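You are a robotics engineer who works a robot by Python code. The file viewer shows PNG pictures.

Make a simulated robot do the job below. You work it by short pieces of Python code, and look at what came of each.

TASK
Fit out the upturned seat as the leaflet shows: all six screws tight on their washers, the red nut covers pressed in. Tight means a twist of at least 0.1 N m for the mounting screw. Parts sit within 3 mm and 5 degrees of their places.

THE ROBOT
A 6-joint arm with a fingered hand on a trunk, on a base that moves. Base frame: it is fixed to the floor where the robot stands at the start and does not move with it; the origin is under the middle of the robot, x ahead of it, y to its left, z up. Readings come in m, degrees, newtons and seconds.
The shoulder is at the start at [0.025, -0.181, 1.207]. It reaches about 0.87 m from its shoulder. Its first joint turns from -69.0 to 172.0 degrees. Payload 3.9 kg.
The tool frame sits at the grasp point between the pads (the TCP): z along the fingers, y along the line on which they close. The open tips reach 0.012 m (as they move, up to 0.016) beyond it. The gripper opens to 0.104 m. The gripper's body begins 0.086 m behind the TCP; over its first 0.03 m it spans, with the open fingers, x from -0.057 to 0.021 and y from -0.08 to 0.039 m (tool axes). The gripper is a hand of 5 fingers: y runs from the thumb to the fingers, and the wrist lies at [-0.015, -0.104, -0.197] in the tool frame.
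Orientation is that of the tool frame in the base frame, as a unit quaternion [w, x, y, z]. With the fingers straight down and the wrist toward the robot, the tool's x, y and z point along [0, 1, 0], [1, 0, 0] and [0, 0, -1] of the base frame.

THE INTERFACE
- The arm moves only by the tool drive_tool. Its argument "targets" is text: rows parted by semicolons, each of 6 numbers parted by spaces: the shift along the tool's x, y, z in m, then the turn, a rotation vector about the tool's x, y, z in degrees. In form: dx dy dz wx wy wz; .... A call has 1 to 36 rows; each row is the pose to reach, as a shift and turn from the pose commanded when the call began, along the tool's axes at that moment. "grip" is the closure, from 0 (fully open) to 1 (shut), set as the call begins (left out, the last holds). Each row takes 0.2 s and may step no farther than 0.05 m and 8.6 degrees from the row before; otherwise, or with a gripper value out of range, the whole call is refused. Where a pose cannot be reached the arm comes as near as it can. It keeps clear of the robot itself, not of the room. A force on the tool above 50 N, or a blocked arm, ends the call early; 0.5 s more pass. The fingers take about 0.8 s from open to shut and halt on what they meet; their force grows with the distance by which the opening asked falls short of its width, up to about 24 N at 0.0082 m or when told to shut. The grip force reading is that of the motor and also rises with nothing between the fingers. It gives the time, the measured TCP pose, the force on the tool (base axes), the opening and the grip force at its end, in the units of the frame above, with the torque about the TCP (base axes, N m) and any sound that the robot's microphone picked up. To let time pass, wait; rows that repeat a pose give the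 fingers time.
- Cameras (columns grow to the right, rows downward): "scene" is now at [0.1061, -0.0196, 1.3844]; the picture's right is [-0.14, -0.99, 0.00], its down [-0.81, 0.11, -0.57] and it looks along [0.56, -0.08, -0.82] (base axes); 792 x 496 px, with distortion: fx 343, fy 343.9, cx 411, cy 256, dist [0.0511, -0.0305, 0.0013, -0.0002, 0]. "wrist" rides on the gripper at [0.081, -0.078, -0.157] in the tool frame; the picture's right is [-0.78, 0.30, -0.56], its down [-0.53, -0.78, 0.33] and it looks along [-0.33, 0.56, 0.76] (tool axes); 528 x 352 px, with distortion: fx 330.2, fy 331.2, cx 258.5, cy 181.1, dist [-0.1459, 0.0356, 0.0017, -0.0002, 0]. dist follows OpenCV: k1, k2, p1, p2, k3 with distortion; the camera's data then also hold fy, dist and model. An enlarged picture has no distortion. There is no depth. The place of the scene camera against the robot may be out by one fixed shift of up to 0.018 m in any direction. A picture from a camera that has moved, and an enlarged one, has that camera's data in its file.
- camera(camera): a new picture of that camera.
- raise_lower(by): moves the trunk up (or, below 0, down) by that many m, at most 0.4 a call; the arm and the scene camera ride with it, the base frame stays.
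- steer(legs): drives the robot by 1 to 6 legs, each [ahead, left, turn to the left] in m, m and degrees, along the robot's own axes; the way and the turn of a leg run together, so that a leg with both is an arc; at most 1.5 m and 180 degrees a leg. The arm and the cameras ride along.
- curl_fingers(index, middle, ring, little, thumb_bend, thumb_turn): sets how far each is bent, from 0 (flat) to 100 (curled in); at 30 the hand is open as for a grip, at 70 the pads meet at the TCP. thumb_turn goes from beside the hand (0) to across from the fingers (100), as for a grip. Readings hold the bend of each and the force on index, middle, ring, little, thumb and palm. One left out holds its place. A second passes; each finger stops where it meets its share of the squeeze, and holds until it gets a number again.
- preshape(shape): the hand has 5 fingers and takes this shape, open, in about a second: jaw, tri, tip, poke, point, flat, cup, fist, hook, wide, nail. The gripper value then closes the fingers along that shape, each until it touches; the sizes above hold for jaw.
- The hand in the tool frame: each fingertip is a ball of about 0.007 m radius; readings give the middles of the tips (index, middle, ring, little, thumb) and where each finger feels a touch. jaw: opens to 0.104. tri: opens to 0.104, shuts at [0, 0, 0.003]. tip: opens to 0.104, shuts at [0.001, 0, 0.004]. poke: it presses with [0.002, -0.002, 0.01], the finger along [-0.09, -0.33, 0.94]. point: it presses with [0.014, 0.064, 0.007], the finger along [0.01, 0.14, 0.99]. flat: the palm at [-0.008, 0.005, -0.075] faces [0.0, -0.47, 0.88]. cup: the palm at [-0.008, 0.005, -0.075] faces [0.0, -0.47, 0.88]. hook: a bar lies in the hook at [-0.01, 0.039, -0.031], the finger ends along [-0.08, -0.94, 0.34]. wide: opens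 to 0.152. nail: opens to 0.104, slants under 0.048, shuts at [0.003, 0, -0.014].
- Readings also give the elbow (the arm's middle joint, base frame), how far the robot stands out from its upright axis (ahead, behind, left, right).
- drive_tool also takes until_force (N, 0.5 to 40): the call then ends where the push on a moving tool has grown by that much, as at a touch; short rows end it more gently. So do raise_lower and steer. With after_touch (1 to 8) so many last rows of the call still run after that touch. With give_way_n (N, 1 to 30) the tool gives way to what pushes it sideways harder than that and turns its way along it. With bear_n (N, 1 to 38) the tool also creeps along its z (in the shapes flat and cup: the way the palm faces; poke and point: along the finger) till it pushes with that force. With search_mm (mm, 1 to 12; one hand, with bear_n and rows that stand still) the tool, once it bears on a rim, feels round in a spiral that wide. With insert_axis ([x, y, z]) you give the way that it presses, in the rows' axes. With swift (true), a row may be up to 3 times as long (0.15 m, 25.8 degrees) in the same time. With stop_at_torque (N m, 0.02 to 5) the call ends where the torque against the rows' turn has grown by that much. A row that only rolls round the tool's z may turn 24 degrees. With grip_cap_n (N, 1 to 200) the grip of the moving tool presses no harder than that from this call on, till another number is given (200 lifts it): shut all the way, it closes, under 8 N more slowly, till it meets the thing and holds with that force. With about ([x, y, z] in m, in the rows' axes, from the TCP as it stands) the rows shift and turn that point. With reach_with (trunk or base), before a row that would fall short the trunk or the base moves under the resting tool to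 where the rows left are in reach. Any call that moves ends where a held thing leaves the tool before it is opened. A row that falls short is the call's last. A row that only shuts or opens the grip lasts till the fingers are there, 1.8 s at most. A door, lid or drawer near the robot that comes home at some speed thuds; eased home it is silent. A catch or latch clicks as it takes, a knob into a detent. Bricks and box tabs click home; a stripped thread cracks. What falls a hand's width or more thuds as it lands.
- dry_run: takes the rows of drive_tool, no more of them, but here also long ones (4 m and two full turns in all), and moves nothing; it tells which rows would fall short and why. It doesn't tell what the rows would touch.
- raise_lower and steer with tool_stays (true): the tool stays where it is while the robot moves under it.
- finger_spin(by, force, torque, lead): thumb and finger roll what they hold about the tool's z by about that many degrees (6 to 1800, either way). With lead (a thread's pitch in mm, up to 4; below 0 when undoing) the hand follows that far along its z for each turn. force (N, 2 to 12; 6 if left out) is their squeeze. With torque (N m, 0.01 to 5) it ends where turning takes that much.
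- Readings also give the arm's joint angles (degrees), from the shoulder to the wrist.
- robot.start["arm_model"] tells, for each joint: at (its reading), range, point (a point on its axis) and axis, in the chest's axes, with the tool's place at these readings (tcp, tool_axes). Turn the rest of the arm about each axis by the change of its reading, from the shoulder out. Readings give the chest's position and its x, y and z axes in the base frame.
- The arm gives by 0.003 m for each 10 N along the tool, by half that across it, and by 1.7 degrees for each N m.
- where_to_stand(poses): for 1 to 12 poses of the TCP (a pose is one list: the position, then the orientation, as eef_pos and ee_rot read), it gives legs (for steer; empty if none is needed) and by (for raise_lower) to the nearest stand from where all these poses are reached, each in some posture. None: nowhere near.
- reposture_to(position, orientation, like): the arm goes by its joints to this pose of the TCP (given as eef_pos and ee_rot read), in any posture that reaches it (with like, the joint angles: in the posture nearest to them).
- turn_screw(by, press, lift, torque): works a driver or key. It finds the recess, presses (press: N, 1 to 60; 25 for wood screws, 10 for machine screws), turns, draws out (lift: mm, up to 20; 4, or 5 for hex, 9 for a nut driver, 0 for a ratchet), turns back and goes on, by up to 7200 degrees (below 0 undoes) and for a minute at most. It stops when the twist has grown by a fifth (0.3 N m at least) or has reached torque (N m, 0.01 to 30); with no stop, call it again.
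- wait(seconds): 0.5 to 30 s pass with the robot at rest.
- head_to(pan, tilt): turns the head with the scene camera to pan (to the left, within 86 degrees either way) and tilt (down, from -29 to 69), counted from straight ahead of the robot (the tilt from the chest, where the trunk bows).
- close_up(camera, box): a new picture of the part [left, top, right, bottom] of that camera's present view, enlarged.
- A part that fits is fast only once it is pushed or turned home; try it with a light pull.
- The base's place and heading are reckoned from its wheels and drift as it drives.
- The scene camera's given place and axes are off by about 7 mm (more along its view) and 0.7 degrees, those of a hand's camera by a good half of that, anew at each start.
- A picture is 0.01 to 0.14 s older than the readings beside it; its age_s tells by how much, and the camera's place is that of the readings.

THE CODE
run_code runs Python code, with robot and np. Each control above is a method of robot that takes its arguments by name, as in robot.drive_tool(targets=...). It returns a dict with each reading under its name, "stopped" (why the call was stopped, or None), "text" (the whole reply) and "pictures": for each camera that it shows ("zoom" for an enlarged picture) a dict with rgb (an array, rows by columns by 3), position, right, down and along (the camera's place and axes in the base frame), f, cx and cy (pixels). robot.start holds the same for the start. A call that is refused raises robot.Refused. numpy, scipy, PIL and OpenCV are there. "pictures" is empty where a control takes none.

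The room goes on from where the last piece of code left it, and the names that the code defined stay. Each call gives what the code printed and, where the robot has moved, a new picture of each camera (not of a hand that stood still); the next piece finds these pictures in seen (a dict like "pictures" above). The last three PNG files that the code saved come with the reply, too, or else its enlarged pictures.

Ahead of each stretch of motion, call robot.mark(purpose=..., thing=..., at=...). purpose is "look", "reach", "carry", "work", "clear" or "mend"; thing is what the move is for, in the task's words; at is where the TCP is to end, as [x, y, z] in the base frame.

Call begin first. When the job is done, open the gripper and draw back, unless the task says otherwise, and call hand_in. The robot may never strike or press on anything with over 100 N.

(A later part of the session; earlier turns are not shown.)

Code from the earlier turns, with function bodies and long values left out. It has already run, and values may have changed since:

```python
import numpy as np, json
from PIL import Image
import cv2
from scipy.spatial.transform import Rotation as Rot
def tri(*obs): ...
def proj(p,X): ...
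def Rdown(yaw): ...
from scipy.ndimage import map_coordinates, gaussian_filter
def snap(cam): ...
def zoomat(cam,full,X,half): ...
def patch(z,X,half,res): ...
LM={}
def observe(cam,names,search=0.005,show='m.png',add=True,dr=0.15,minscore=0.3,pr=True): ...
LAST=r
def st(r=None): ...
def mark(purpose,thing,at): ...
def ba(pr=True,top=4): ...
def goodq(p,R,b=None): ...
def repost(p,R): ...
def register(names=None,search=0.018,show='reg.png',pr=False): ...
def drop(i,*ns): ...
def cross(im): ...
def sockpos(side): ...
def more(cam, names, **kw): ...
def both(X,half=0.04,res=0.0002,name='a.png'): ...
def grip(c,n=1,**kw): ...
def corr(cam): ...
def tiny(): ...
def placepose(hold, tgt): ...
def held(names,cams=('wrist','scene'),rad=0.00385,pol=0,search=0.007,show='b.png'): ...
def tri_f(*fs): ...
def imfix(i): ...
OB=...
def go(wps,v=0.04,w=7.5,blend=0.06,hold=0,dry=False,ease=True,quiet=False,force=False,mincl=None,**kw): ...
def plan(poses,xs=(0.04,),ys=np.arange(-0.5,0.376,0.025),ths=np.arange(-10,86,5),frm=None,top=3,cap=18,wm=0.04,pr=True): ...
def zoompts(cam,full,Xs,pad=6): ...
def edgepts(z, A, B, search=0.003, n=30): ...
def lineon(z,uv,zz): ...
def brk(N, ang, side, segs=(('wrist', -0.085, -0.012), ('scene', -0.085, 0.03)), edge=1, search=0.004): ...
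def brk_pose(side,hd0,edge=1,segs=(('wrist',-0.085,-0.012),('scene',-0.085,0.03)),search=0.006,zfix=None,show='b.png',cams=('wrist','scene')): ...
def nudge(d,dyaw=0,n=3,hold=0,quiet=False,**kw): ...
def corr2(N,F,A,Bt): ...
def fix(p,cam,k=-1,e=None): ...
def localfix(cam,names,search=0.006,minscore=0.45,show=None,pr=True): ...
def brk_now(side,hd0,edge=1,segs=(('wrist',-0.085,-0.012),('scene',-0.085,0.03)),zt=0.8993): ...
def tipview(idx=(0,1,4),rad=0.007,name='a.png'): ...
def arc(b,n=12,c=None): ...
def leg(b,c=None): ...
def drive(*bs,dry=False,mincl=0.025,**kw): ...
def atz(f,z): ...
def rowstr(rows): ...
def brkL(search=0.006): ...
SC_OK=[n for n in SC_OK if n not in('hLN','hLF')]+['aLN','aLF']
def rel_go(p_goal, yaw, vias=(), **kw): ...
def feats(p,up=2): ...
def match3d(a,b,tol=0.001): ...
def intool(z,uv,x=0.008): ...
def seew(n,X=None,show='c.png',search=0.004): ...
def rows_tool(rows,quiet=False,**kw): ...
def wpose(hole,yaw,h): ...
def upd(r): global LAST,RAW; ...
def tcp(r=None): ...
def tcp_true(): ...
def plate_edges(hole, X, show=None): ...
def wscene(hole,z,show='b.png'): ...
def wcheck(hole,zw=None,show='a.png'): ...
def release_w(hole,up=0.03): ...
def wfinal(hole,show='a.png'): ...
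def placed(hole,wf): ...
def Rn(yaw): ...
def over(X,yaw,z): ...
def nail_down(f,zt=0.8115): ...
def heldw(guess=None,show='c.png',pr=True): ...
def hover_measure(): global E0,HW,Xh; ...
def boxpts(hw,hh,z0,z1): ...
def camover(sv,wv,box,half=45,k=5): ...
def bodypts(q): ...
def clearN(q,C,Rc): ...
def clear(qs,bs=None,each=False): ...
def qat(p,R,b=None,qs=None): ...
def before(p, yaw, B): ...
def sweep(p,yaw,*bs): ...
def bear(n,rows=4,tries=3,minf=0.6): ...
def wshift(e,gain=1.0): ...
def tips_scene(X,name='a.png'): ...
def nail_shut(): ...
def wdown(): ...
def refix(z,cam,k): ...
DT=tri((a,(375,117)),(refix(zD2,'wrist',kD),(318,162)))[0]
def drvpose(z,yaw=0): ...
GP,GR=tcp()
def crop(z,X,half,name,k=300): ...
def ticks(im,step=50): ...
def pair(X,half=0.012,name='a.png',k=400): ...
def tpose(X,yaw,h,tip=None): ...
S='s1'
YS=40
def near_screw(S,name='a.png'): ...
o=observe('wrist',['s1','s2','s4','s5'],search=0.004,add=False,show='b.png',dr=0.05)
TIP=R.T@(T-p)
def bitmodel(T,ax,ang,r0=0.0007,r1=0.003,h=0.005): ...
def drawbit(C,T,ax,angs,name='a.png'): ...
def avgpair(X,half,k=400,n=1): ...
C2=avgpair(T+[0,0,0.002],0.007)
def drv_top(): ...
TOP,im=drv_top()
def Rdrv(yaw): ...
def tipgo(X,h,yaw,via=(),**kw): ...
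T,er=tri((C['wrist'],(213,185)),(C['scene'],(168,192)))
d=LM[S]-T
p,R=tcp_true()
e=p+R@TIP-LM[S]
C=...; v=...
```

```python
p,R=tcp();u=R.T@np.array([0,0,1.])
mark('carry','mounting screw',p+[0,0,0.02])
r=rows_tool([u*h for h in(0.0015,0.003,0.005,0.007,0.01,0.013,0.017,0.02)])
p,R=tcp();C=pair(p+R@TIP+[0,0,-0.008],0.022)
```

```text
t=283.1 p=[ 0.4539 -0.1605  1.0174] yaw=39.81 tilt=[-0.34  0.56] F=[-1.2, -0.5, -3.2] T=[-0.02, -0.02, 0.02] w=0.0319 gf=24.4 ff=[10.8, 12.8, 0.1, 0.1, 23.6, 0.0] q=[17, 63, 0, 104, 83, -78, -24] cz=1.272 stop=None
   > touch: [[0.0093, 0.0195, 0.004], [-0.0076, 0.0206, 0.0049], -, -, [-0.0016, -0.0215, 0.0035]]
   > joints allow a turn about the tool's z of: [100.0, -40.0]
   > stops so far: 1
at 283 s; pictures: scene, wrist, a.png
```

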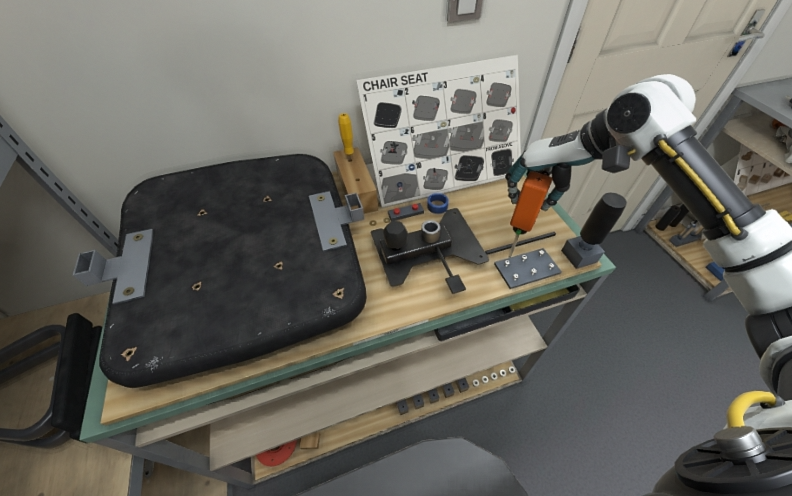

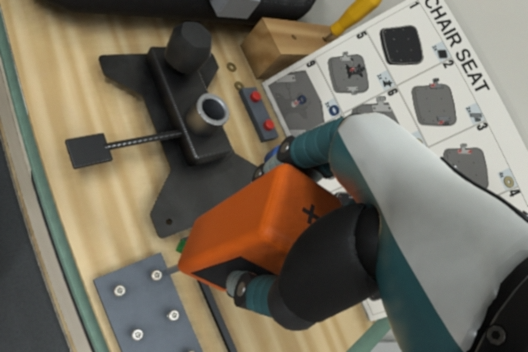

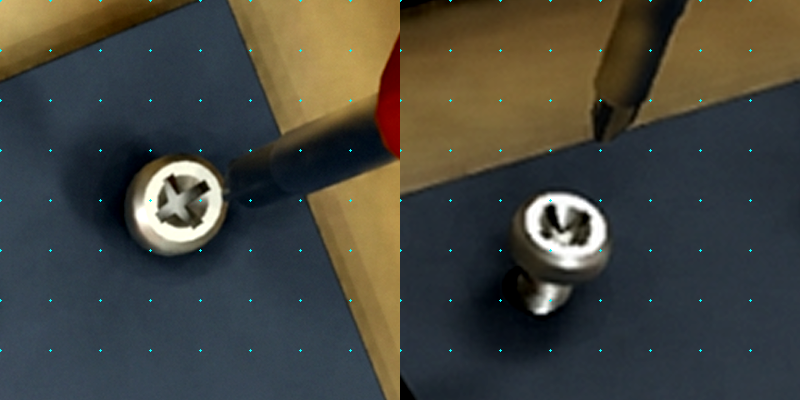

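```python
B=(0.045,0.24,35)
mark('carry','electric driver',GP)
p1,y1=before(np.array([0.68,0.10,1.13]),35,B);sweep(p1,y1,B)
r=go([(tcp()[0]+[0,0,0.06],None),(p1,y1)],mincl=-0.01,quiet=True)
r=drive(B,mincl=0.02)
o=register(show=None);ba(pr=False)
r=tipgo(LM['dh'],0.01,0,via=[np.array([-0.015,0,0.065])],v=0.03,mincl=0.0)
def near_dh():
    localfix('scene',['mRF','mLF','mRN','mLN','vRN','vRF','cR','cL','dh'],0.003,0.6);localfix('wrist',['vRF','dh'])
    p,R=tcp_true();print('expected tip - hole',((p+R@TIP-LM['dh'])*1000).round(2));return pair(LM['dh']+[0,0,0.005],0.014)
C=near_dh()
```

```text
[ 0.437 -0.219  1.13 ] 1 q [ 15.  81.   0. 113.  74. -72.  23.] err 0.0271 qual 2 (np.float64(0.02801821335659738), 'held-sockR at step 19')
Traceback (most recent call last):
  File "code117", line 5, in <module>
    r=go([(tcp()[0]+[0,0,0.06],None),(p1,y1)],mincl=-0.01,quiet=True)
  File "code34", line 12, in go
    if not force and('would fall short' in t or cl<(MINCL if mincl is None else mincl)): raise Exception('not run: '+msg+' | '+t.split('\n')[0])
                                                                                         ^^^^^^^^^^^^^^^^^^^^^^^^^^^^^^^^^^^^^^^^^^^^^^^^^^^^^^^
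Exception: not run: rows 8, model err 0.0271, quality -5 (end 2), clearance 0.042 held-scrplate at step 0, end q [15, 81, 0, 113, 74, -72, 23] | would fall short: row 5, 6, 7, 8 (row 5: the arm can't take that pose from this posture; short by 0.011 m and 5.0 degrees; the last pose is in reach with the trunk moved by -0.1 m; with reach_with the robot looks for a place from which the rows are in reach)
at 283 s; pictures: scene, wrist
```

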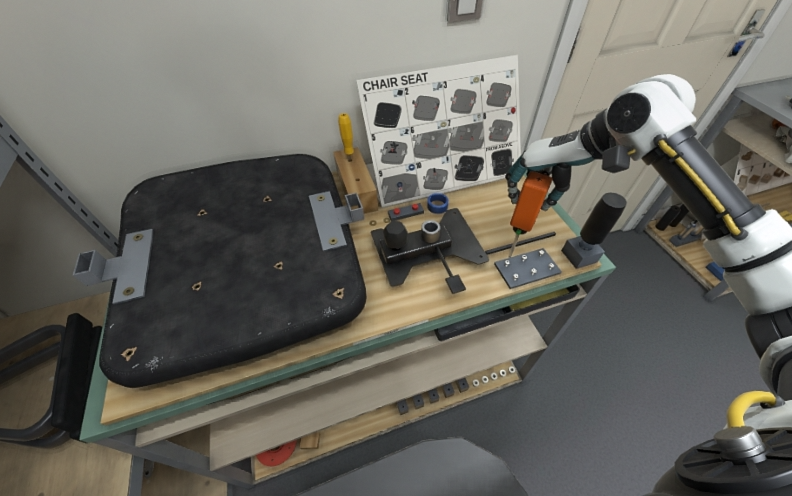

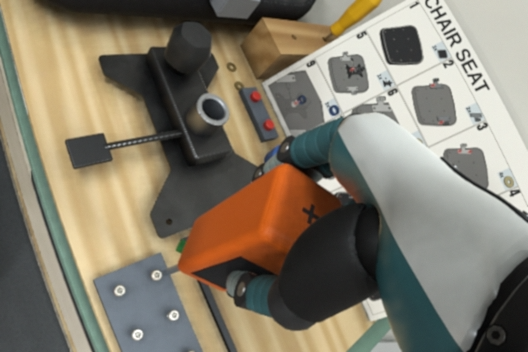

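```python
p1,y1=np.array([0.51,-0.16,1.13]),5;sweep(p1,y1,B)
r=go([(tcp()[0]+[0.005,0,0.06],None),(p1,y1)],mincl=-0.01,quiet=True)
r=drive(B,mincl=0.02)
o=register(show=None);ba(pr=False)
r=tipgo(LM['dh'],0.01,0,via=[np.array([-0.005,0,0.065])],v=0.03,mincl=0.0)
def near_dh():
    localfix('scene',['mRF','mLF','mRN','mLN','vRN','vRF','cR','cL','dh'],0.003,0.6);localfix('wrist',['vRF','dh'])
    p,R=tcp_true();print('expected tip - hole',((p+R@TIP-LM['dh'])*1000).round(2));return pair(LM['dh']+[0,0,0.005],0.014)
C=near_dh()
```

```text
[ 0.51 -0.16  1.13] 5 q [  41.   44.    0.  104.   48. -102.    7.] err 0.0000 qual 13 (np.float64(0.029028072024121238), 'held-sockR at step 16')
sweep clearance 0.035 held-sockR at step 16, base max x 0.045, tcp x max 0.709 end [0.709 0.189 1.131] yaw 39 | base [ 0.0393  0.2406 35.4364]
t=287.7 p=[0.7075 0.2007 1.1306] yaw=40.48 tilt=[-0.27  0.32] F=[0.2, 0.0, -3.0] T=[-0.01, 0.0, 0.03] w=0.0317 gf=23.7 ff=[10.8, 12.5, 0.0, 0.0, 23.0, 0.0] q=[41, 44, 0, 104, 48, -102, 7] cz=1.272 stop=None
   > touch: [[0.0096, 0.0207, 0.0037], [-0.0086, 0.0215, 0.0043], -, -, [-0.0005, -0.022, 0.0036]]
   > stops so far: 1
registered on 11/11: shift at base [1.  3.3] mm, turn -0.61 deg, rms 0.15 mm; out: []
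t=290.4 p=[0.7834 0.1018 1.0638] yaw=-0.03 tilt=[0.14 1.02] F=[-0.2, 0.6, -3.0] T=[0.02, 0.01, 0.0] w=0.0317 gf=24.0 ff=[10.7, 12.2, 0.0, 0.0, 23.1, 0.0] q=[36, 44, 0, 89, 24, -92, 28] cz=1.272 stop=None
   > touch: [[0.0092, 0.0197, 0.004], [-0.0076, 0.0207, 0.0036], -, -, [-0.0009, -0.0225, 0.0035]]
   > joints allow a turn about the tool's z of: [100.0, -80.0]
   > stops so far: 1
localfix scene ['mRF', 'mRN', 'mLN', 'vRN', 'vRF', 'cR', 'cL', 'dh'] e/sig [ 0.3 -0.   0.2  0.6  0.1 -0. ] max res 0.4
localfix wrist ['vRF', 'dh'] e/sig [-1.7 -0.9  1.9  0.2 -0.5  0.4] max res 0.8
expected tip - hole [-0.57  1.59 11.03]
at 290 s; pictures: scene, wrist, a.png
```

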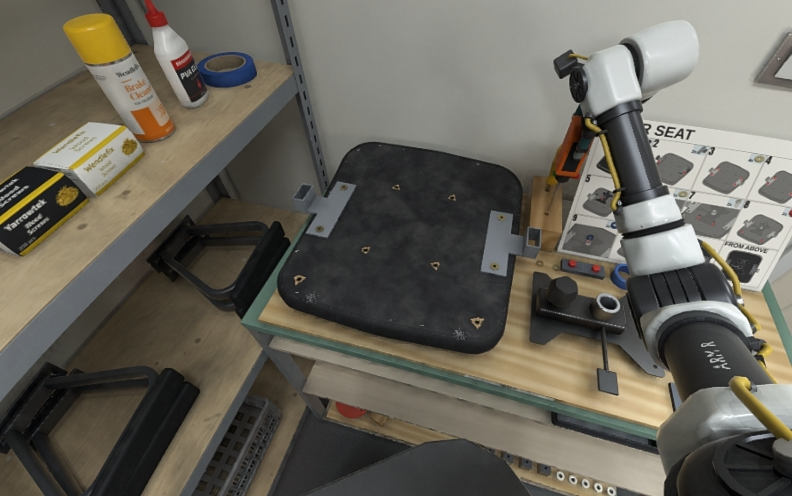

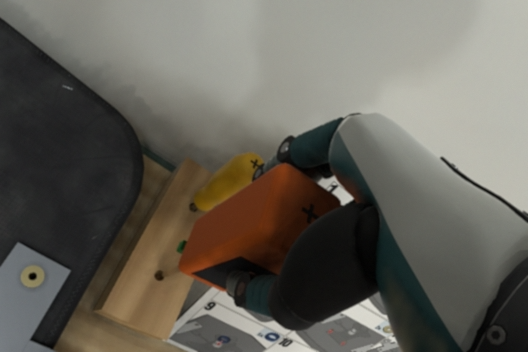

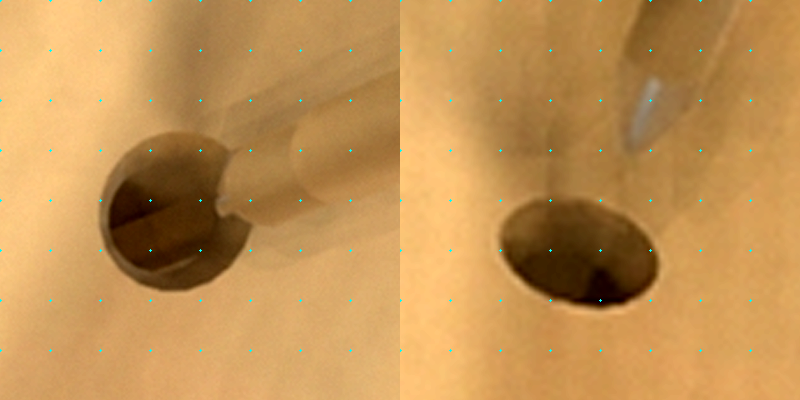

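```python
T,er=tri((C['wrist'],(221,206)),(C['scene'],(231,151)));print((T-LM['dh'])*1000,er)
def drv_home(T):
    d=LM['dh']-T;p,R=tcp();dz=0.8205-T[2]-0.004
    n=7;rows=[R.T@np.r_[d[:2]*min(1,(k+1)/1.5),dz*f] for k,f in enumerate([0.04,0.14,0.3,0.5,0.7,0.88,1.0])]
    return rows_tool(rows,until_force=3.5)
r=drv_home(T)
```

```text
[-1.1591 -0.2271 10.8819] [8.898911115561344e-05, 8.898911115562631e-05]
t=294.3 p=[0.7861 0.1001 0.9895] yaw=0.00 tilt=[0.05 0.95] F=[0.3, -0.2, -2.1] T=[0.01, 0.01, 0.03] w=0.0317 gf=23.6 ff=[11.0, 12.2, 0.0, 0.0, 23.3, 0.1] q=[29, 42, 0, 86, 22, -82, 30] cz=1.272 stop=stopped in row 7: the force on the tool changed by as much as was asked; the commanded pose now lies on the row's line, as far along as the tool got
   > touch: [[0.0087, 0.02, 0.0047], [-0.0084, 0.0212, 0.0047], -, -, [-0.0008, -0.0225, 0.003]]
   > joints allow a turn about the tool's z of: [90.0, -80.0]
   > stops so far: 1
   > stopped in row 7: the force on the tool changed by as much as was asked; the commanded pose now lies on the row's line, as far along as the tool got
at 294 s; pictures: scene, wrist
```

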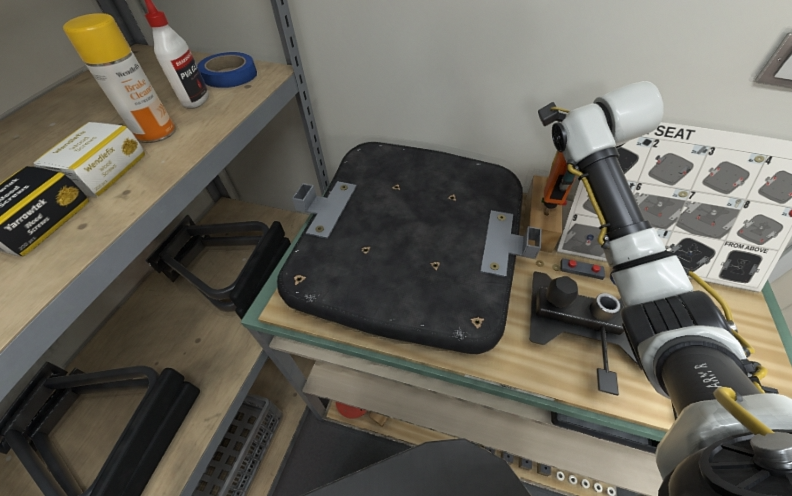

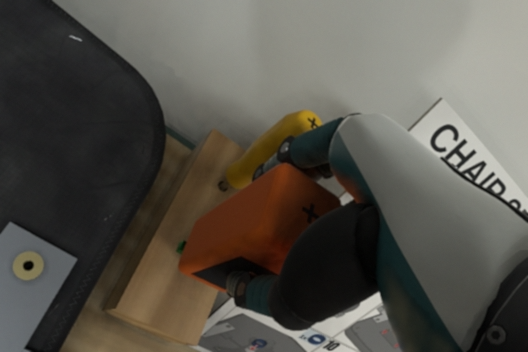

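```python
p,R=tcp();mark('clear','electric driver',p+[0,0,0.08]);HELD=[]
r=grip(0.36)
r=go([(p+[0,0,0.075],None)],v=0.02,force=True)
_=both(DT,0.04)
```

```text
t=295.9 p=[0.7852 0.101  0.9877] yaw=-0.04 tilt=[0.18 1.06] F=[0.0, 0.3, 0.7] T=[-0.01, 0.02, -0.01] w=0.0664 gf=0.0 ff=[0.0, 0.0, 0.1, 0.0, 0.0, 0.0] q=[28, 42, 0, 86, 22, -82, 30] cz=1.272 stop=None
   > mean force: [-0.01, -0.08, -0.48]
   > joints allow a turn about the tool's z of: [90.0, -80.0]
   > stops so far: 1
   tips [[0.0091, 0.0404, 0.0042], [-0.0097, 0.0402, 0.0042], [-0.0258, -0.0061, -0.0564], [-0.0375, -0.0078, -0.0625], [-0.0003, -0.0408, 0.0042]]
t=297.5 p=[0.7859 0.1    1.0684] yaw=-0.03 tilt=[0.11 1.05] F=[0.3, 0.0, 0.3] T=[0.01, -0.03, 0.04] w=0.0663 gf=0.1 ff=[0.1, 0.0, 0.0, 0.0, 0.0, 0.0] q=[37, 44, 0, 89, 24, -92, 28] cz=1.272 stop=None
   > joints allow a turn about the tool's z of: [100.0, -80.0]
   > stops so far: 1
at 298 s; pictures: scene, wrist, a.png
```

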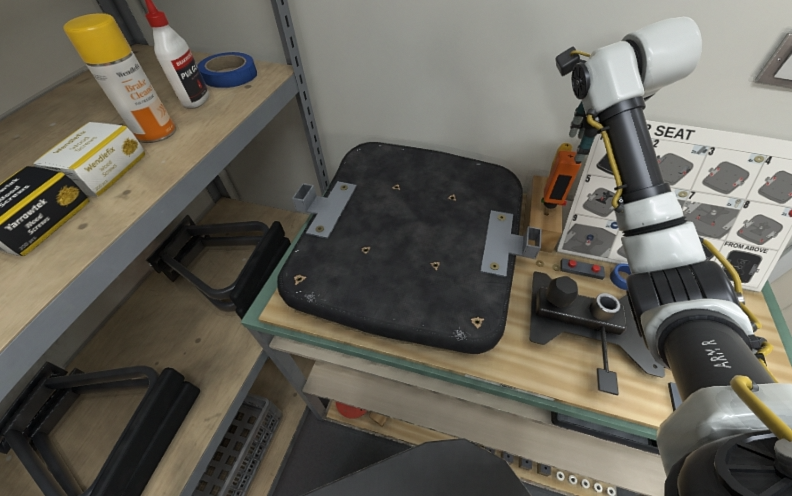

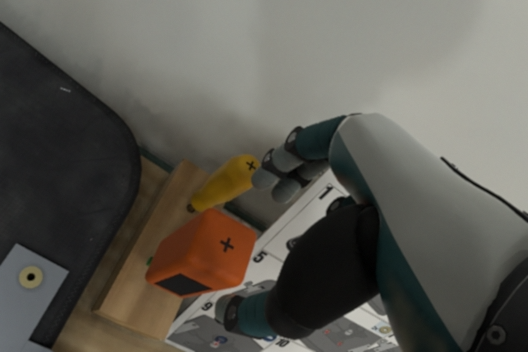

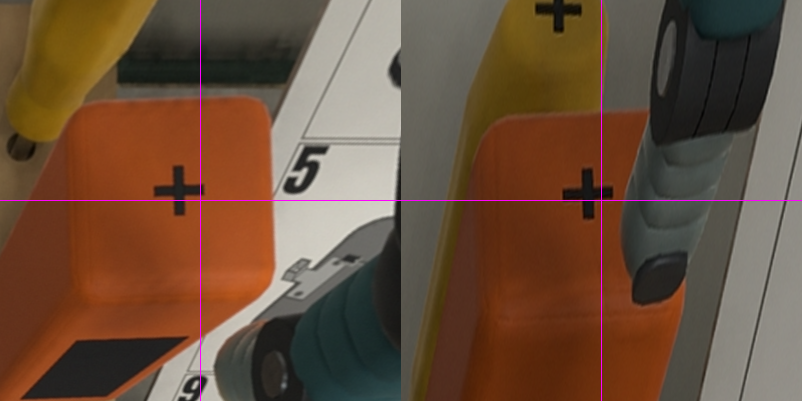

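```python
DT2=DT+[0.0017,0.0037,0];OB['driver']=((0.763,0.079,0.8),(0.81,0.127,1.042))
S='s1';YS=45
def spose(S,h=0,yaw=None): return LM[S]+[0,0,0.0016+h]-Rdown(YS if yaw is None else yaw)@np.array([0.001,-0.0003,0])
for n in['s1','s2','s4','s5']:
    print(n,end=' ');plan([(spose(n),YS),(spose(n,0.13),YS)],xs=(0.04,0.0),ys=np.arange(-0.1,0.38,0.025),ths=np.arange(-20,40,5),frm=(0.04,0.2,30),cap=18,wm=0.08,top=2)
mark('reach','mounting screw',spose(S))
r=upd(robot.preshape(shape='tip'));print(r['fingertips'])
B=(0.0,0.22,5)
p1,y1=before(spose(S,0.145)+[0.02,0.02,0],YS,B);sweep(p1,y1,B)
Q=go([(tcp()[0]+[-0.08,0.01,0.0],20),(p1,y1)],dry=True)
```

```text
s1 [ 0.   0.2 -5. ] margin 19 clr 0.038 [[16, 29, 0, 92, 57, -81, -47], [22, 38, 0, 105, 65, -92, -32]]
[ 0.     0.225 -5.   ] margin 19 clr 0.038 [[17, 32, 0, 88, 60, -80, -49], [22, 41, 0, 102, 68, -90, -34]]
s2 [0.   0.15 5.  ] margin 3 clr 0.006 [[-2, 49, 0, 100, 70, -63, -36], [-7, 78, 0, 113, 88, -53, -22]]
[0.    0.125 5.   ] margin 3 clr 0.006 [[-1, 45, 0, 103, 65, -65, -33], [-3, 70, 0, 117, 81, -60, -17]]
s4 [  0.    0.2 -10. ] margin 19 clr 0.055 [[14, 25, 0, 97, 55, -85, -48], [21, 34, 0, 110, 64, -96, -32]]
[  0.      0.225 -10.   ] margin 20 clr 0.055 [[15, 29, 0, 93, 58, -84, -50], [22, 38, 0, 107, 67, -94, -34]]
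s5 [ 0.   0.2 -5. ] margin 11 clr 0.023 [[9, 40, 0, 94, 68, -75, -48], [12, 55, 0, 108, 80, -79, -33]]
[ 0.     0.175 -5.   ] margin 11 clr 0.023 [[8, 38, 0, 98, 64, -76, -45], [12, 52, 0, 111, 76, -81, -29]]
[[0.0005, 0.0578, 0.0029], [-0.009, -0.0044, -0.046], [-0.0244, -0.0078, -0.0549], [-0.0363, -0.0075, -0.0624], [-0.0001, -0.0595, 0.0013]]
[0.63  0.17  0.982] 75 q [  5.  68.   0. 109.  84. -66. -23.] err 0.0000 qual 9 (np.float64(0.08462011605669108), 'hand-driver at step 1')
rows 12, model err 0.0024, quality -3 (end 9), clearance 0.072 hand-driver at step 7, end q [5, 68, 0, 109, 84, -66, -23]
would fall short: row 5, 6, 7 (row 5: the arm can't take that pose from this posture; short by 0.003 m and 1.0 degrees; another posture of the arm reaches the last pose; with reach_with the robot looks for a place from which the rows are in reach)
at 299 s; pictures: scene, wrist
```

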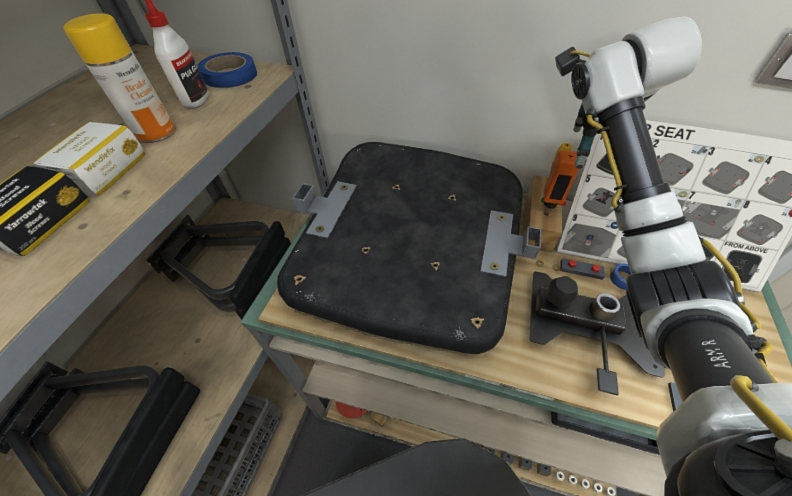

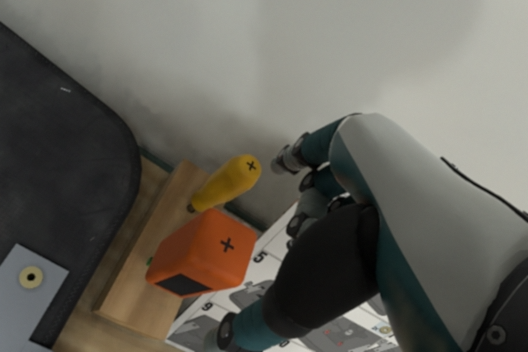

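```python
for n in['s1','s2','s3','s4','s5','s6']:
  for y in(-30,0,25):
    print(n,y,end=' ');plan([(spose(n,0,y),y),(spose(n,0.13,y),y)],xs=(0.04,0.0),ys=np.arange(0.1,0.38,0.025),ths=np.arange(-25,25,5),frm=(0.04,0.25,30),cap=17,wm=0.08,top=1)
```

```text
s1 -30 [ 0.    0.25 -5.  ] margin 19 clr 0.118 [[9, 18, 0, 98, 1, -73, 28], [17, 23, 0, 113, 7, -95, 29]]
s1 0 [ 0.    0.15 -5.  ] margin 17 clr 0.103 [[7, 10, 0, 106, 12, -75, -2], [17, 14, 0, 120, 16, -97, 3]]
s1 25 [ 0.    0.25 -5.  ] margin 17 clr 0.069 [[12, 34, 0, 93, 52, -70, -29], [17, 45, 0, 107, 60, -81, -15]]
s2 -30 [ 0.    0.25 -5.  ] margin 18 clr 0.095 [[9, 25, 0, 95, 8, -69, 29], [16, 33, 0, 109, 16, -90, 31]]
s2 0 [ 0.     0.375 -5.   ] margin 17 clr 0.060 [[20, 44, 0, 69, 54, -58, -22], [20, 55, 0, 85, 60, -70, -9]]
s2 25 [ 0.    0.25 -5.  ] margin 14 clr 0.029 [[14, 38, 0, 86, 58, -69, -34], [18, 50, 0, 100, 66, -78, -20]]
s3 -30 [ 0.    0.25 -5.  ] margin 17 clr 0.052 [[10, 31, 0, 90, 15, -65, 27], [15, 41, 0, 104, 24, -84, 32]]
s3 0 [0.    0.125 0.   ] margin 9 clr 0.019 [[0, 32, 0, 106, 27, -65, 9], [4, 48, 0, 121, 39, -78, 23]]
s3 25 [0.    0.325 5.   ] margin -6 clr -0.013 [[8, 60, 0, 63, 89, -58, -53], [-13, 89, 0, 77, 119, -47, -46]]
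s4 -30 [  0.     0.25 -10.  ] margin 18 clr 0.131 [[7, 13, 0, 103, 0, -74, 23], [16, 18, 0, 117, 5, -97, 23]]
s4 0 [  0.     0.25 -15.  ] margin 20 clr 0.117 [[12, 16, 0, 99, 24, -74, -12], [20, 21, 0, 113, 29, -93, -3]]
s4 25 [  0.      0.275 -10.   ] margin 17 clr 0.086 [[12, 33, 0, 94, 54, -72, -33], [17, 45, 0, 107, 62, -83, -19]]
s5 -30 [  0.     0.25 -10.  ] margin 17 clr 0.110 [[8, 21, 0, 99, 7, -71, 24], [15, 28, 0, 113, 14, -92, 27]]
s5 0 [  0.     0.35 -10.  ] margin 17 clr 0.078 [[15, 40, 0, 81, 50, -61, -18], [17, 52, 0, 95, 57, -72, -5]]
s5 25 [  0.     0.25 -10.  ] margin 18 clr 0.047 [[13, 35, 0, 91, 57, -72, -35], [17, 47, 0, 104, 65, -81, -21]]
s6 -30 [  0.     0.25 -10.  ] margin 17 clr 0.072 [[9, 27, 0, 94, 13, -67, 24], [15, 37, 0, 109, 22, -86, 28]]
s6 0 [  0.      0.325 -10.   ] margin 18 clr 0.044 [[17, 41, 0, 76, 52, -61, -22], [19, 52, 0, 91, 58, -72, -9]]
s6 25 [0.    0.375 0.   ] margin 8 clr 0.016 [[23, 55, 0, 48, 84, -68, -66], [12, 73, 0, 69, 97, -69, -49]]
at 299 s; pictures: none, as the robot has not moved
```

```python
BS=(0.0,0.25,-6);YS=-30
p1,y1=before(spose(S,0.15)+[0.02,0.02,0],YS,BS);sweep(p1,y1,BS)
r=go([(tcp()[0]+[-0.08,0.03,0.0],5),(p1,y1)],grip=0.75,quiet=True)
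r=drive(BS)
o=register(show=None);ba(pr=False)
r=go([(spose(S,0.06),YS),(spose(S,0.022),YS)],v=0.035,blend=0.03);print(r['fingertips'])
def sees(S):
    others=[n for n in['s1','s2','s3','s4','s5','s6','kN'] if n in SC_OK and n!=S]
    localfix('wrist',others,0.006,0.6)
    o=observe('wrist',[S],search=0.005,add=False,show='a.png',dr=0.06);p,R=tcp_true();print('screw in tool',(R.T@(o[S]['C']-p)*1000).round(2));return o[S]['C']
Xs=sees(S)
```

```text
[0.653 0.26  0.987] 11 q [ 24.  15.   0. 109.   0. -98.  23.] err 0.0000 qual 17 (np.float64(0.050662215761829124), 'elbow-seat at step 0')
sweep clearance 0.052 elbow-seat at step 0, base max x 0.040, tcp x max 0.654 end [ 0.475 -0.14   0.988] yaw -30 | base [ 0.0019  0.2476 -6.2505]
t=305.0 p=[ 0.4697 -0.1451  0.9871] yaw=-31.09 tilt=[0.15 0.41] F=[0.5, 0.0, -0.4] T=[-0.02, -0.02, -0.01] w=0.0247 gf=0.1 ff=[0.0, 0.1, 0.0, 0.0, 0.0, 0.0] q=[24, 14, 0, 110, 0, -99, 23] cz=1.271 stop=None
   > stops so far: 1
registered on 13/13: shift at base [-0.5 -3.3] mm, turn 0.40 deg, rms 0.09 mm; out: []
t=307.3 p=[ 0.4569 -0.1577  0.8605] yaw=-30.03 tilt=[ 0.04 -0.31] F=[-0.2, 0.1, -0.3] T=[0.0, 0.01, -0.02] w=0.0247 gf=0.1 ff=[0.0, 0.0, 0.0, 0.0, 0.0, 0.0] q=[11, 15, 0, 101, -1, -77, 26] cz=1.271 stop=None
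   > joints allow a turn about the tool's z of: [100.0, -130.0]
   > stops so far: 1
[[0.0001, 0.0215, 0.0042], [-0.01, -0.0047, -0.0473], [-0.0248, -0.0067, -0.0549], [-0.0363, -0.0075, -0.0624], [-0.0001, -0.02, 0.0031]]
localfix wrist ['s4', 'kN'] e/sig [ 2.7 -0.1  0.3  0.1  2.2 -0. ] max res 0.5
s1 [ 0.4542 -0.1575  0.8356] d(mm)=[-0.51 -0.61] r=4.32 s=0.57
screw in tool [-3.38 -1.34 24.  ]
at 307 s; pictures: scene, wrist, a.png
```

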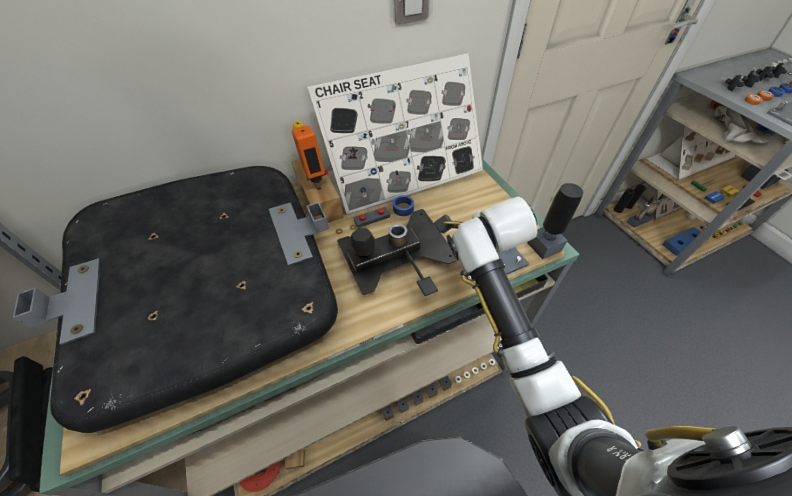

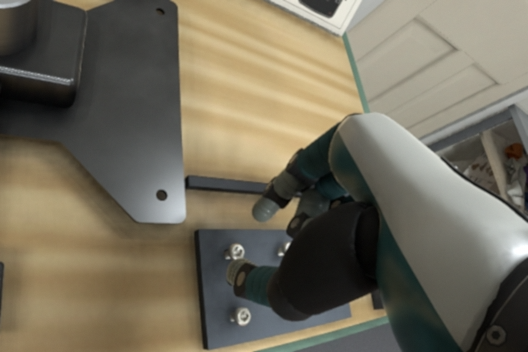

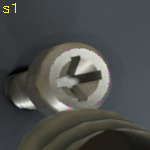

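```python
r=robot.camera(camera='scene');Image.fromarray(r['pictures']['scene']['rgb']).resize((1584,992),Image.LANCZOS).save('s.png')
r=robot.camera(camera='wrist');Image.fromarray(r['pictures']['wrist']['rgb']).resize((1056,704),Image.LANCZOS).save('w.png')
st();print(LAST['fingertips']);print(LAST['text'])
```

```text
t=307.3 p=[ 0.4569 -0.1577  0.8605] yaw=-30.03 tilt=[ 0.04 -0.31] F=[-0.2, 0.1, -0.3] T=[0.0, 0.01, -0.02] w=0.0247 gf=0.1 ff=[0.0, 0.0, 0.0, 0.0, 0.0, 0.0] q=[11, 15, 0, 101, -1, -77, 26] cz=1.271 stop=None
   > joints allow a turn about the tool's z of: [100.0, -130.0]
   > stops so far: 1
[[0.0001, 0.0215, 0.0042], [-0.01, -0.0047, -0.0473], [-0.0248, -0.0067, -0.0549], [-0.0363, -0.0075, -0.0624], [-0.0001, -0.02, 0.0031]]
clock: 307.3
eef_pos: [0.4612, -0.1572, 0.8606]
ee_rot: [0.003, 0.866, 0.5, -0.001]
force: [-0.2, 0.1, -0.3]
wrist_torque: [0.0, 0.01, -0.02]
grip_width: 0.0247
grip_force: 0.1
shape: tip
bend: [59.0, 93.0, 95.0, 96.0, 61.0, 100.0]
finger forces: [0.0, 0.0, 0.0, 0.0, 0.0, 0.0]
fingertips: [[0.0001, 0.0215, 0.0042], [-0.01, -0.0047, -0.0473], [-0.0248, -0.0067, -0.0549], [-0.0363, -0.0075, -0.0624], [-0.0001, -0.02, 0.0031]]
joint angles: [11.2, 15.0, 0.0, 100.9, -0.9, -77.0, 25.7]
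elbow: [0.0789, -0.0307, 0.9665]
joints allow a turn about the tool's z of: [100.0, -130.0]
trunk travel left (down, up): [-0.376, 0.081]
robot x, y, heading: [0.0077, 0.2445, -5.7]
stands out: [0.54, 0.307, 0.284, 0.418]
chest position: [-0.0176, 0.2447, 1.2712]
chest axes: [[0.9943, -0.1047, -0.0195], [0.1048, 0.9945, 0.0027], [0.0191, -0.0047, 0.9998]]
head pan, tilt: [-19.9, 50.0]
stops so far: 1
at 307 s; pictures: s.png, w.png
```

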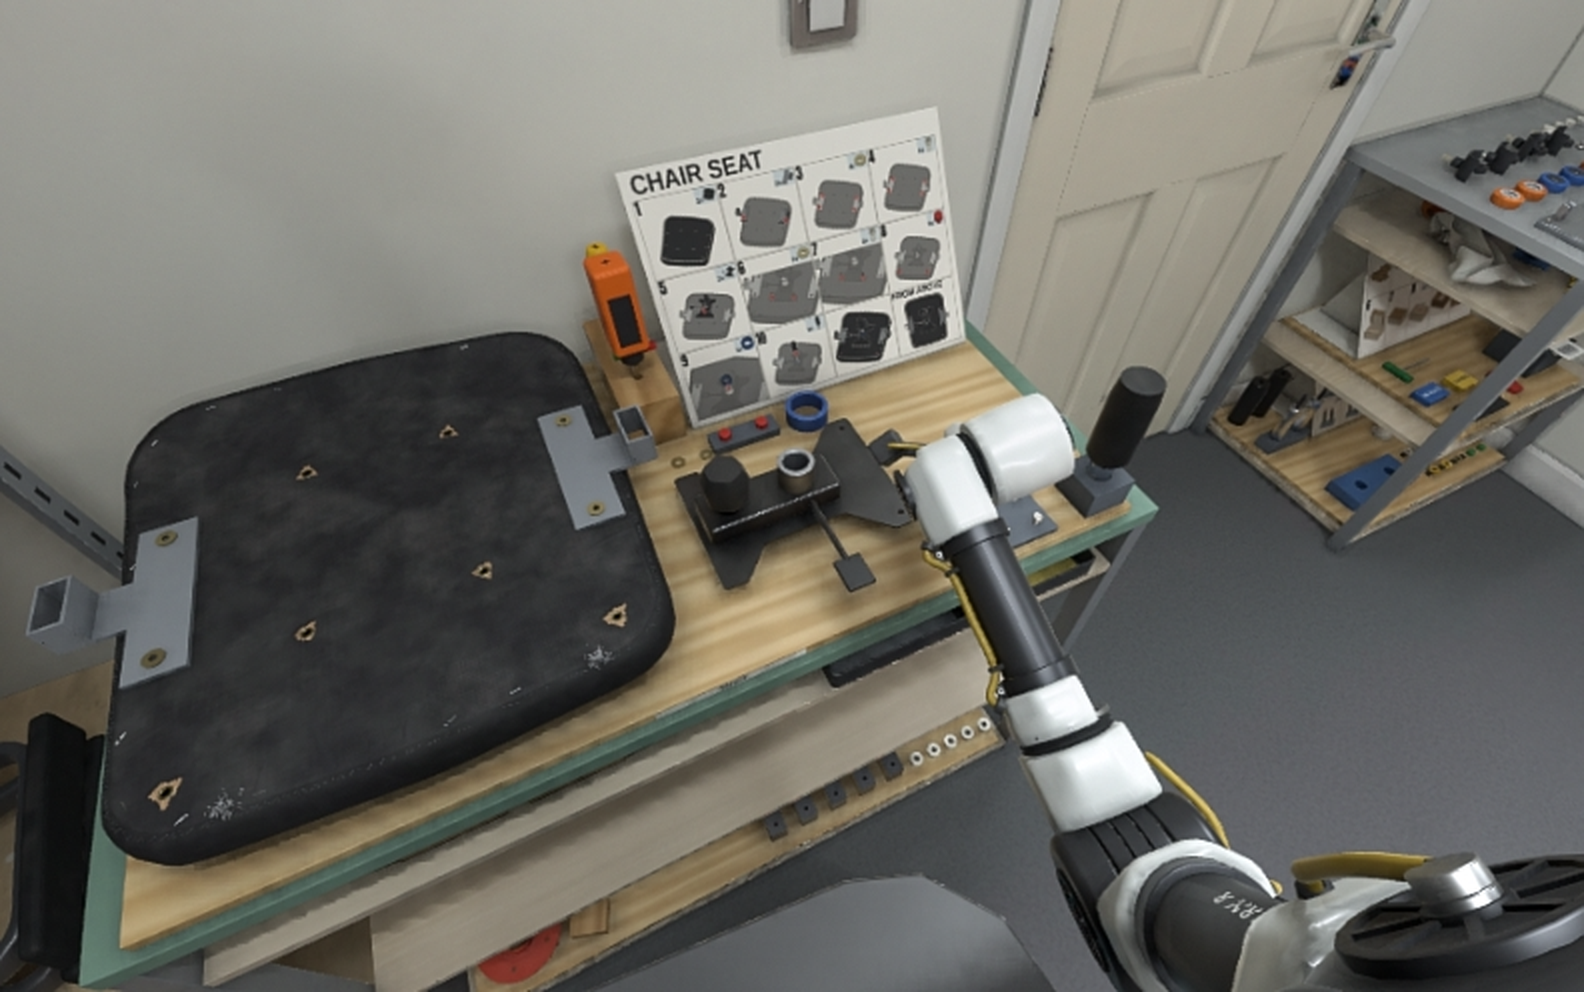

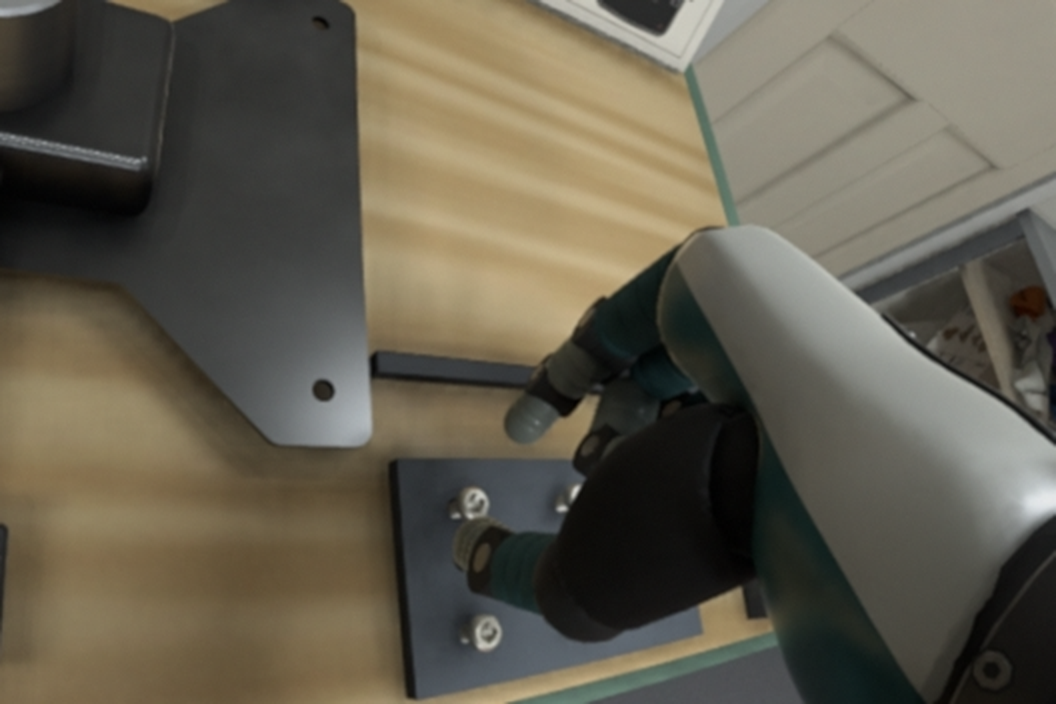

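```python
d=np.array([-0.0039,-0.0013,0.0224])
rows=[[d[0]*a,d[1]*a,d[2]*b] for a,b in[(0.5,0.2),(1,0.5),(1,0.8),(1,1)]]
rows_tool(rows)
Xs=sees('s1')
p,R=tcp_true()
z=zoomat('wrist',snap('wrist'),p,0.03);Image.fromarray(z['rgb']).resize((1056,704)).save('w.png');print(LAST['fingertips'])
```

```text
t=308.6 p=[ 0.4514 -0.1614  0.837 ] yaw=-30.05 tilt=[ 0.01 -0.3 ] F=[-0.2, -0.1, -0.4] T=[0.0, 0.01, 0.0] w=0.0247 gf=0.1 ff=[0.0, 0.0, 0.1, 0.1, 0.0, 0.0] q=[9, 15, 0, 98, -1, -73, 26] cz=1.271 stop=None
   > joints allow a turn about the tool's z of: [150.0, -140.0]
   > stops so far: 1
localfix wrist ['kN'] e/sig [ 2.7 -0.5  0.9  0.6  2.5 -0.3] max res 0.5
s1 [ 0.454  -0.1574  0.8356] d(mm)=[-0.71 -0.52] r=4.70 s=0.37
screw in tool [2.11 0.88 0.36]
[[0.0001, 0.0215, 0.0042], [-0.01, -0.0047, -0.0473], [-0.0248, -0.0067, -0.0549], [-0.0363, -0.0075, -0.0624], [-0.0001, -0.02, 0.0031]]
at 309 s; pictures: scene, wrist, a.png, w.png
```

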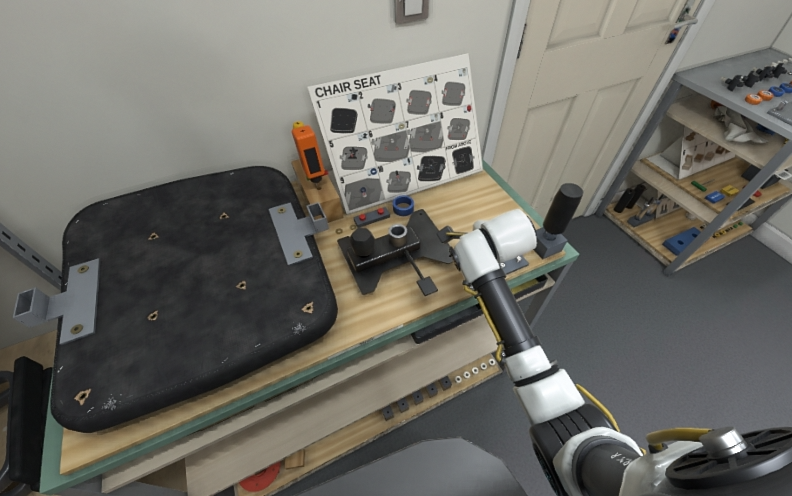

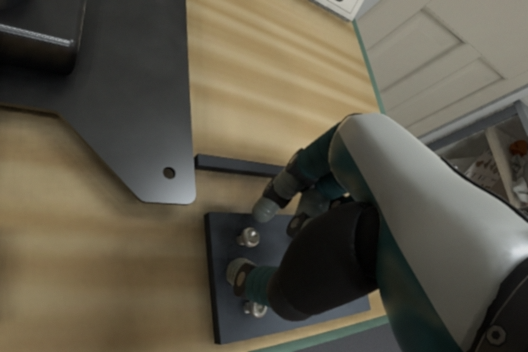

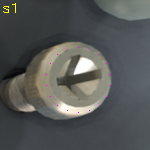

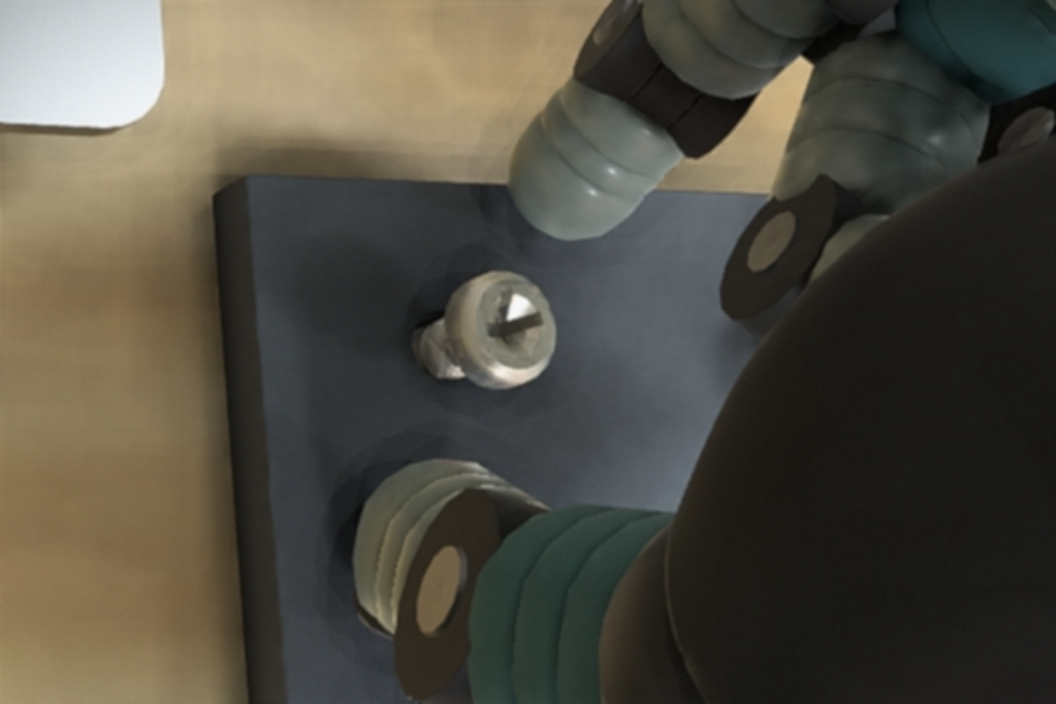

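```python
rows_tool([[0.0015,0.0006,0]])
grip(1.0,grip_cap_n=7)
def tipzoom(name='w.png',half=0.022,pts=()):
    p,R=tcp_true();z=zoomat('wrist',snap('wrist'),p+R@np.array([0,0,0.006]),half);im=np.ascontiguousarray(cv2.resize(z['rgb'],None,fx=2,fy=2,interpolation=cv2.INTER_CUBIC))
    for t in [LAST['fingertips'][0],LAST['fingertips'][4]]:
        X=p+R@np.array(t);u=proj(z,X)[0]*2+.5;rr=0.007*z['f']/np.dot(X-z['position'],z['along'])*2
        cv2.circle(im,(int(u[0]),int(u[1])),int(rr),(255,0,255),1);cv2.drawMarker(im,(int(u[0]),int(u[1])),(255,0,255),0,8)
    for t in pts:
        u=proj(z,p+R@np.array(t))[0]*2+.5;cv2.drawMarker(im,(int(u[0]),int(u[1])),(0,255,0),0,10)
    Image.fromarray(im).save(name);return z
z=tipzoom(pts=[(0,0,0.0016),(0,0,0.0216)]);print(z['rgb'].shape);print(LAST['text'])
```

```text
t=309.1 p=[ 0.4541 -0.1592  0.8375] yaw=-30.05 tilt=[ 0.04 -0.23] F=[-0.6, -0.8, -0.3] T=[-0.02, -0.01, -0.02] w=0.0247 gf=0.1 ff=[0.0, 0.0, 0.0, 0.0, 0.1, 0.1] q=[10, 15, 0, 98, -1, -73, 26] cz=1.271 stop=None
   > joints allow a turn about the tool's z of: [140.0, -140.0]
   > stops so far: 1
t=310.7 p=[ 0.4544 -0.1592  0.8378] yaw=-30.06 tilt=[ 0.07 -0.25] F=[1.1, -0.1, -0.2] T=[-0.02, -0.03, 0.0] w=0.0038 gf=6.9 ff=[7.9, 0.1, 0.0, 0.0, 6.7, 0.0] q=[10, 15, 0, 98, -1, -73, 26] cz=1.271 stop=None
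   > mean force: [0.3, -0.14, 0.22]
   > touch: [[0.0007, 0.0057, 0.0048], -, -, -, [-0.0003, -0.0057, 0.0026]]
   > joints allow a turn about the tool's z of: [140.0, -140.0]
   > stops so far: 1
   tips [[0.0013, 0.0092, 0.0048], [-0.0093, -0.0034, -0.0514], [-0.0253, -0.0079, -0.0599], [-0.0361, -0.0077, -0.0659], [-0.0002, -0.0109, 0.0023]]
(354, 528, 3)
clock: 310.7
eef_pos: [0.4606, -0.1591, 0.8371]
ee_rot: [0.004, 0.866, 0.5, -0.001]
force: [1.1, -0.1, -0.2]
mean force: [0.3, -0.14, 0.22]
wrist_torque: [-0.02, -0.03, 0.0]
grip_width: 0.0038
grip_force: 6.9
shape: tip
bend: [66.0, 96.0, 98.0, 99.0, 67.0, 100.0]
finger forces: [7.9, 0.1, 0.0, 0.0, 6.7, 0.0]
fingertips: [[0.0013, 0.0092, 0.0048], [-0.0093, -0.0034, -0.0514], [-0.0253, -0.0079, -0.0599], [-0.0361, -0.0077, -0.0659], [-0.0002, -0.0109, 0.0023]]
touch: [[0.0007, 0.0057, 0.0048], -, -, -, [-0.0003, -0.0057, 0.0026]]
joint angles: [9.7, 14.9, 0.0, 98.2, -1.3, -72.9, 26.2]
elbow: [0.0728, -0.0305, 0.9599]
joints allow a turn about the tool's z of: [140.0, -140.0]
trunk travel left (down, up): [-0.376, 0.081]
robot x, y, heading: [0.0077, 0.2445, -5.7]
stands out: [0.535, 0.307, 0.284, 0.421]
chest position: [-0.0176, 0.2447, 1.2713]
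chest axes: [[0.9943, -0.1047, -0.0195], [0.1048, 0.9945, 0.0027], [0.0191, -0.0047, 0.9998]]
head pan, tilt: [-19.9, 50.0]
stops so far: 1
at 311 s; pictures: scene, wrist, w.png
```

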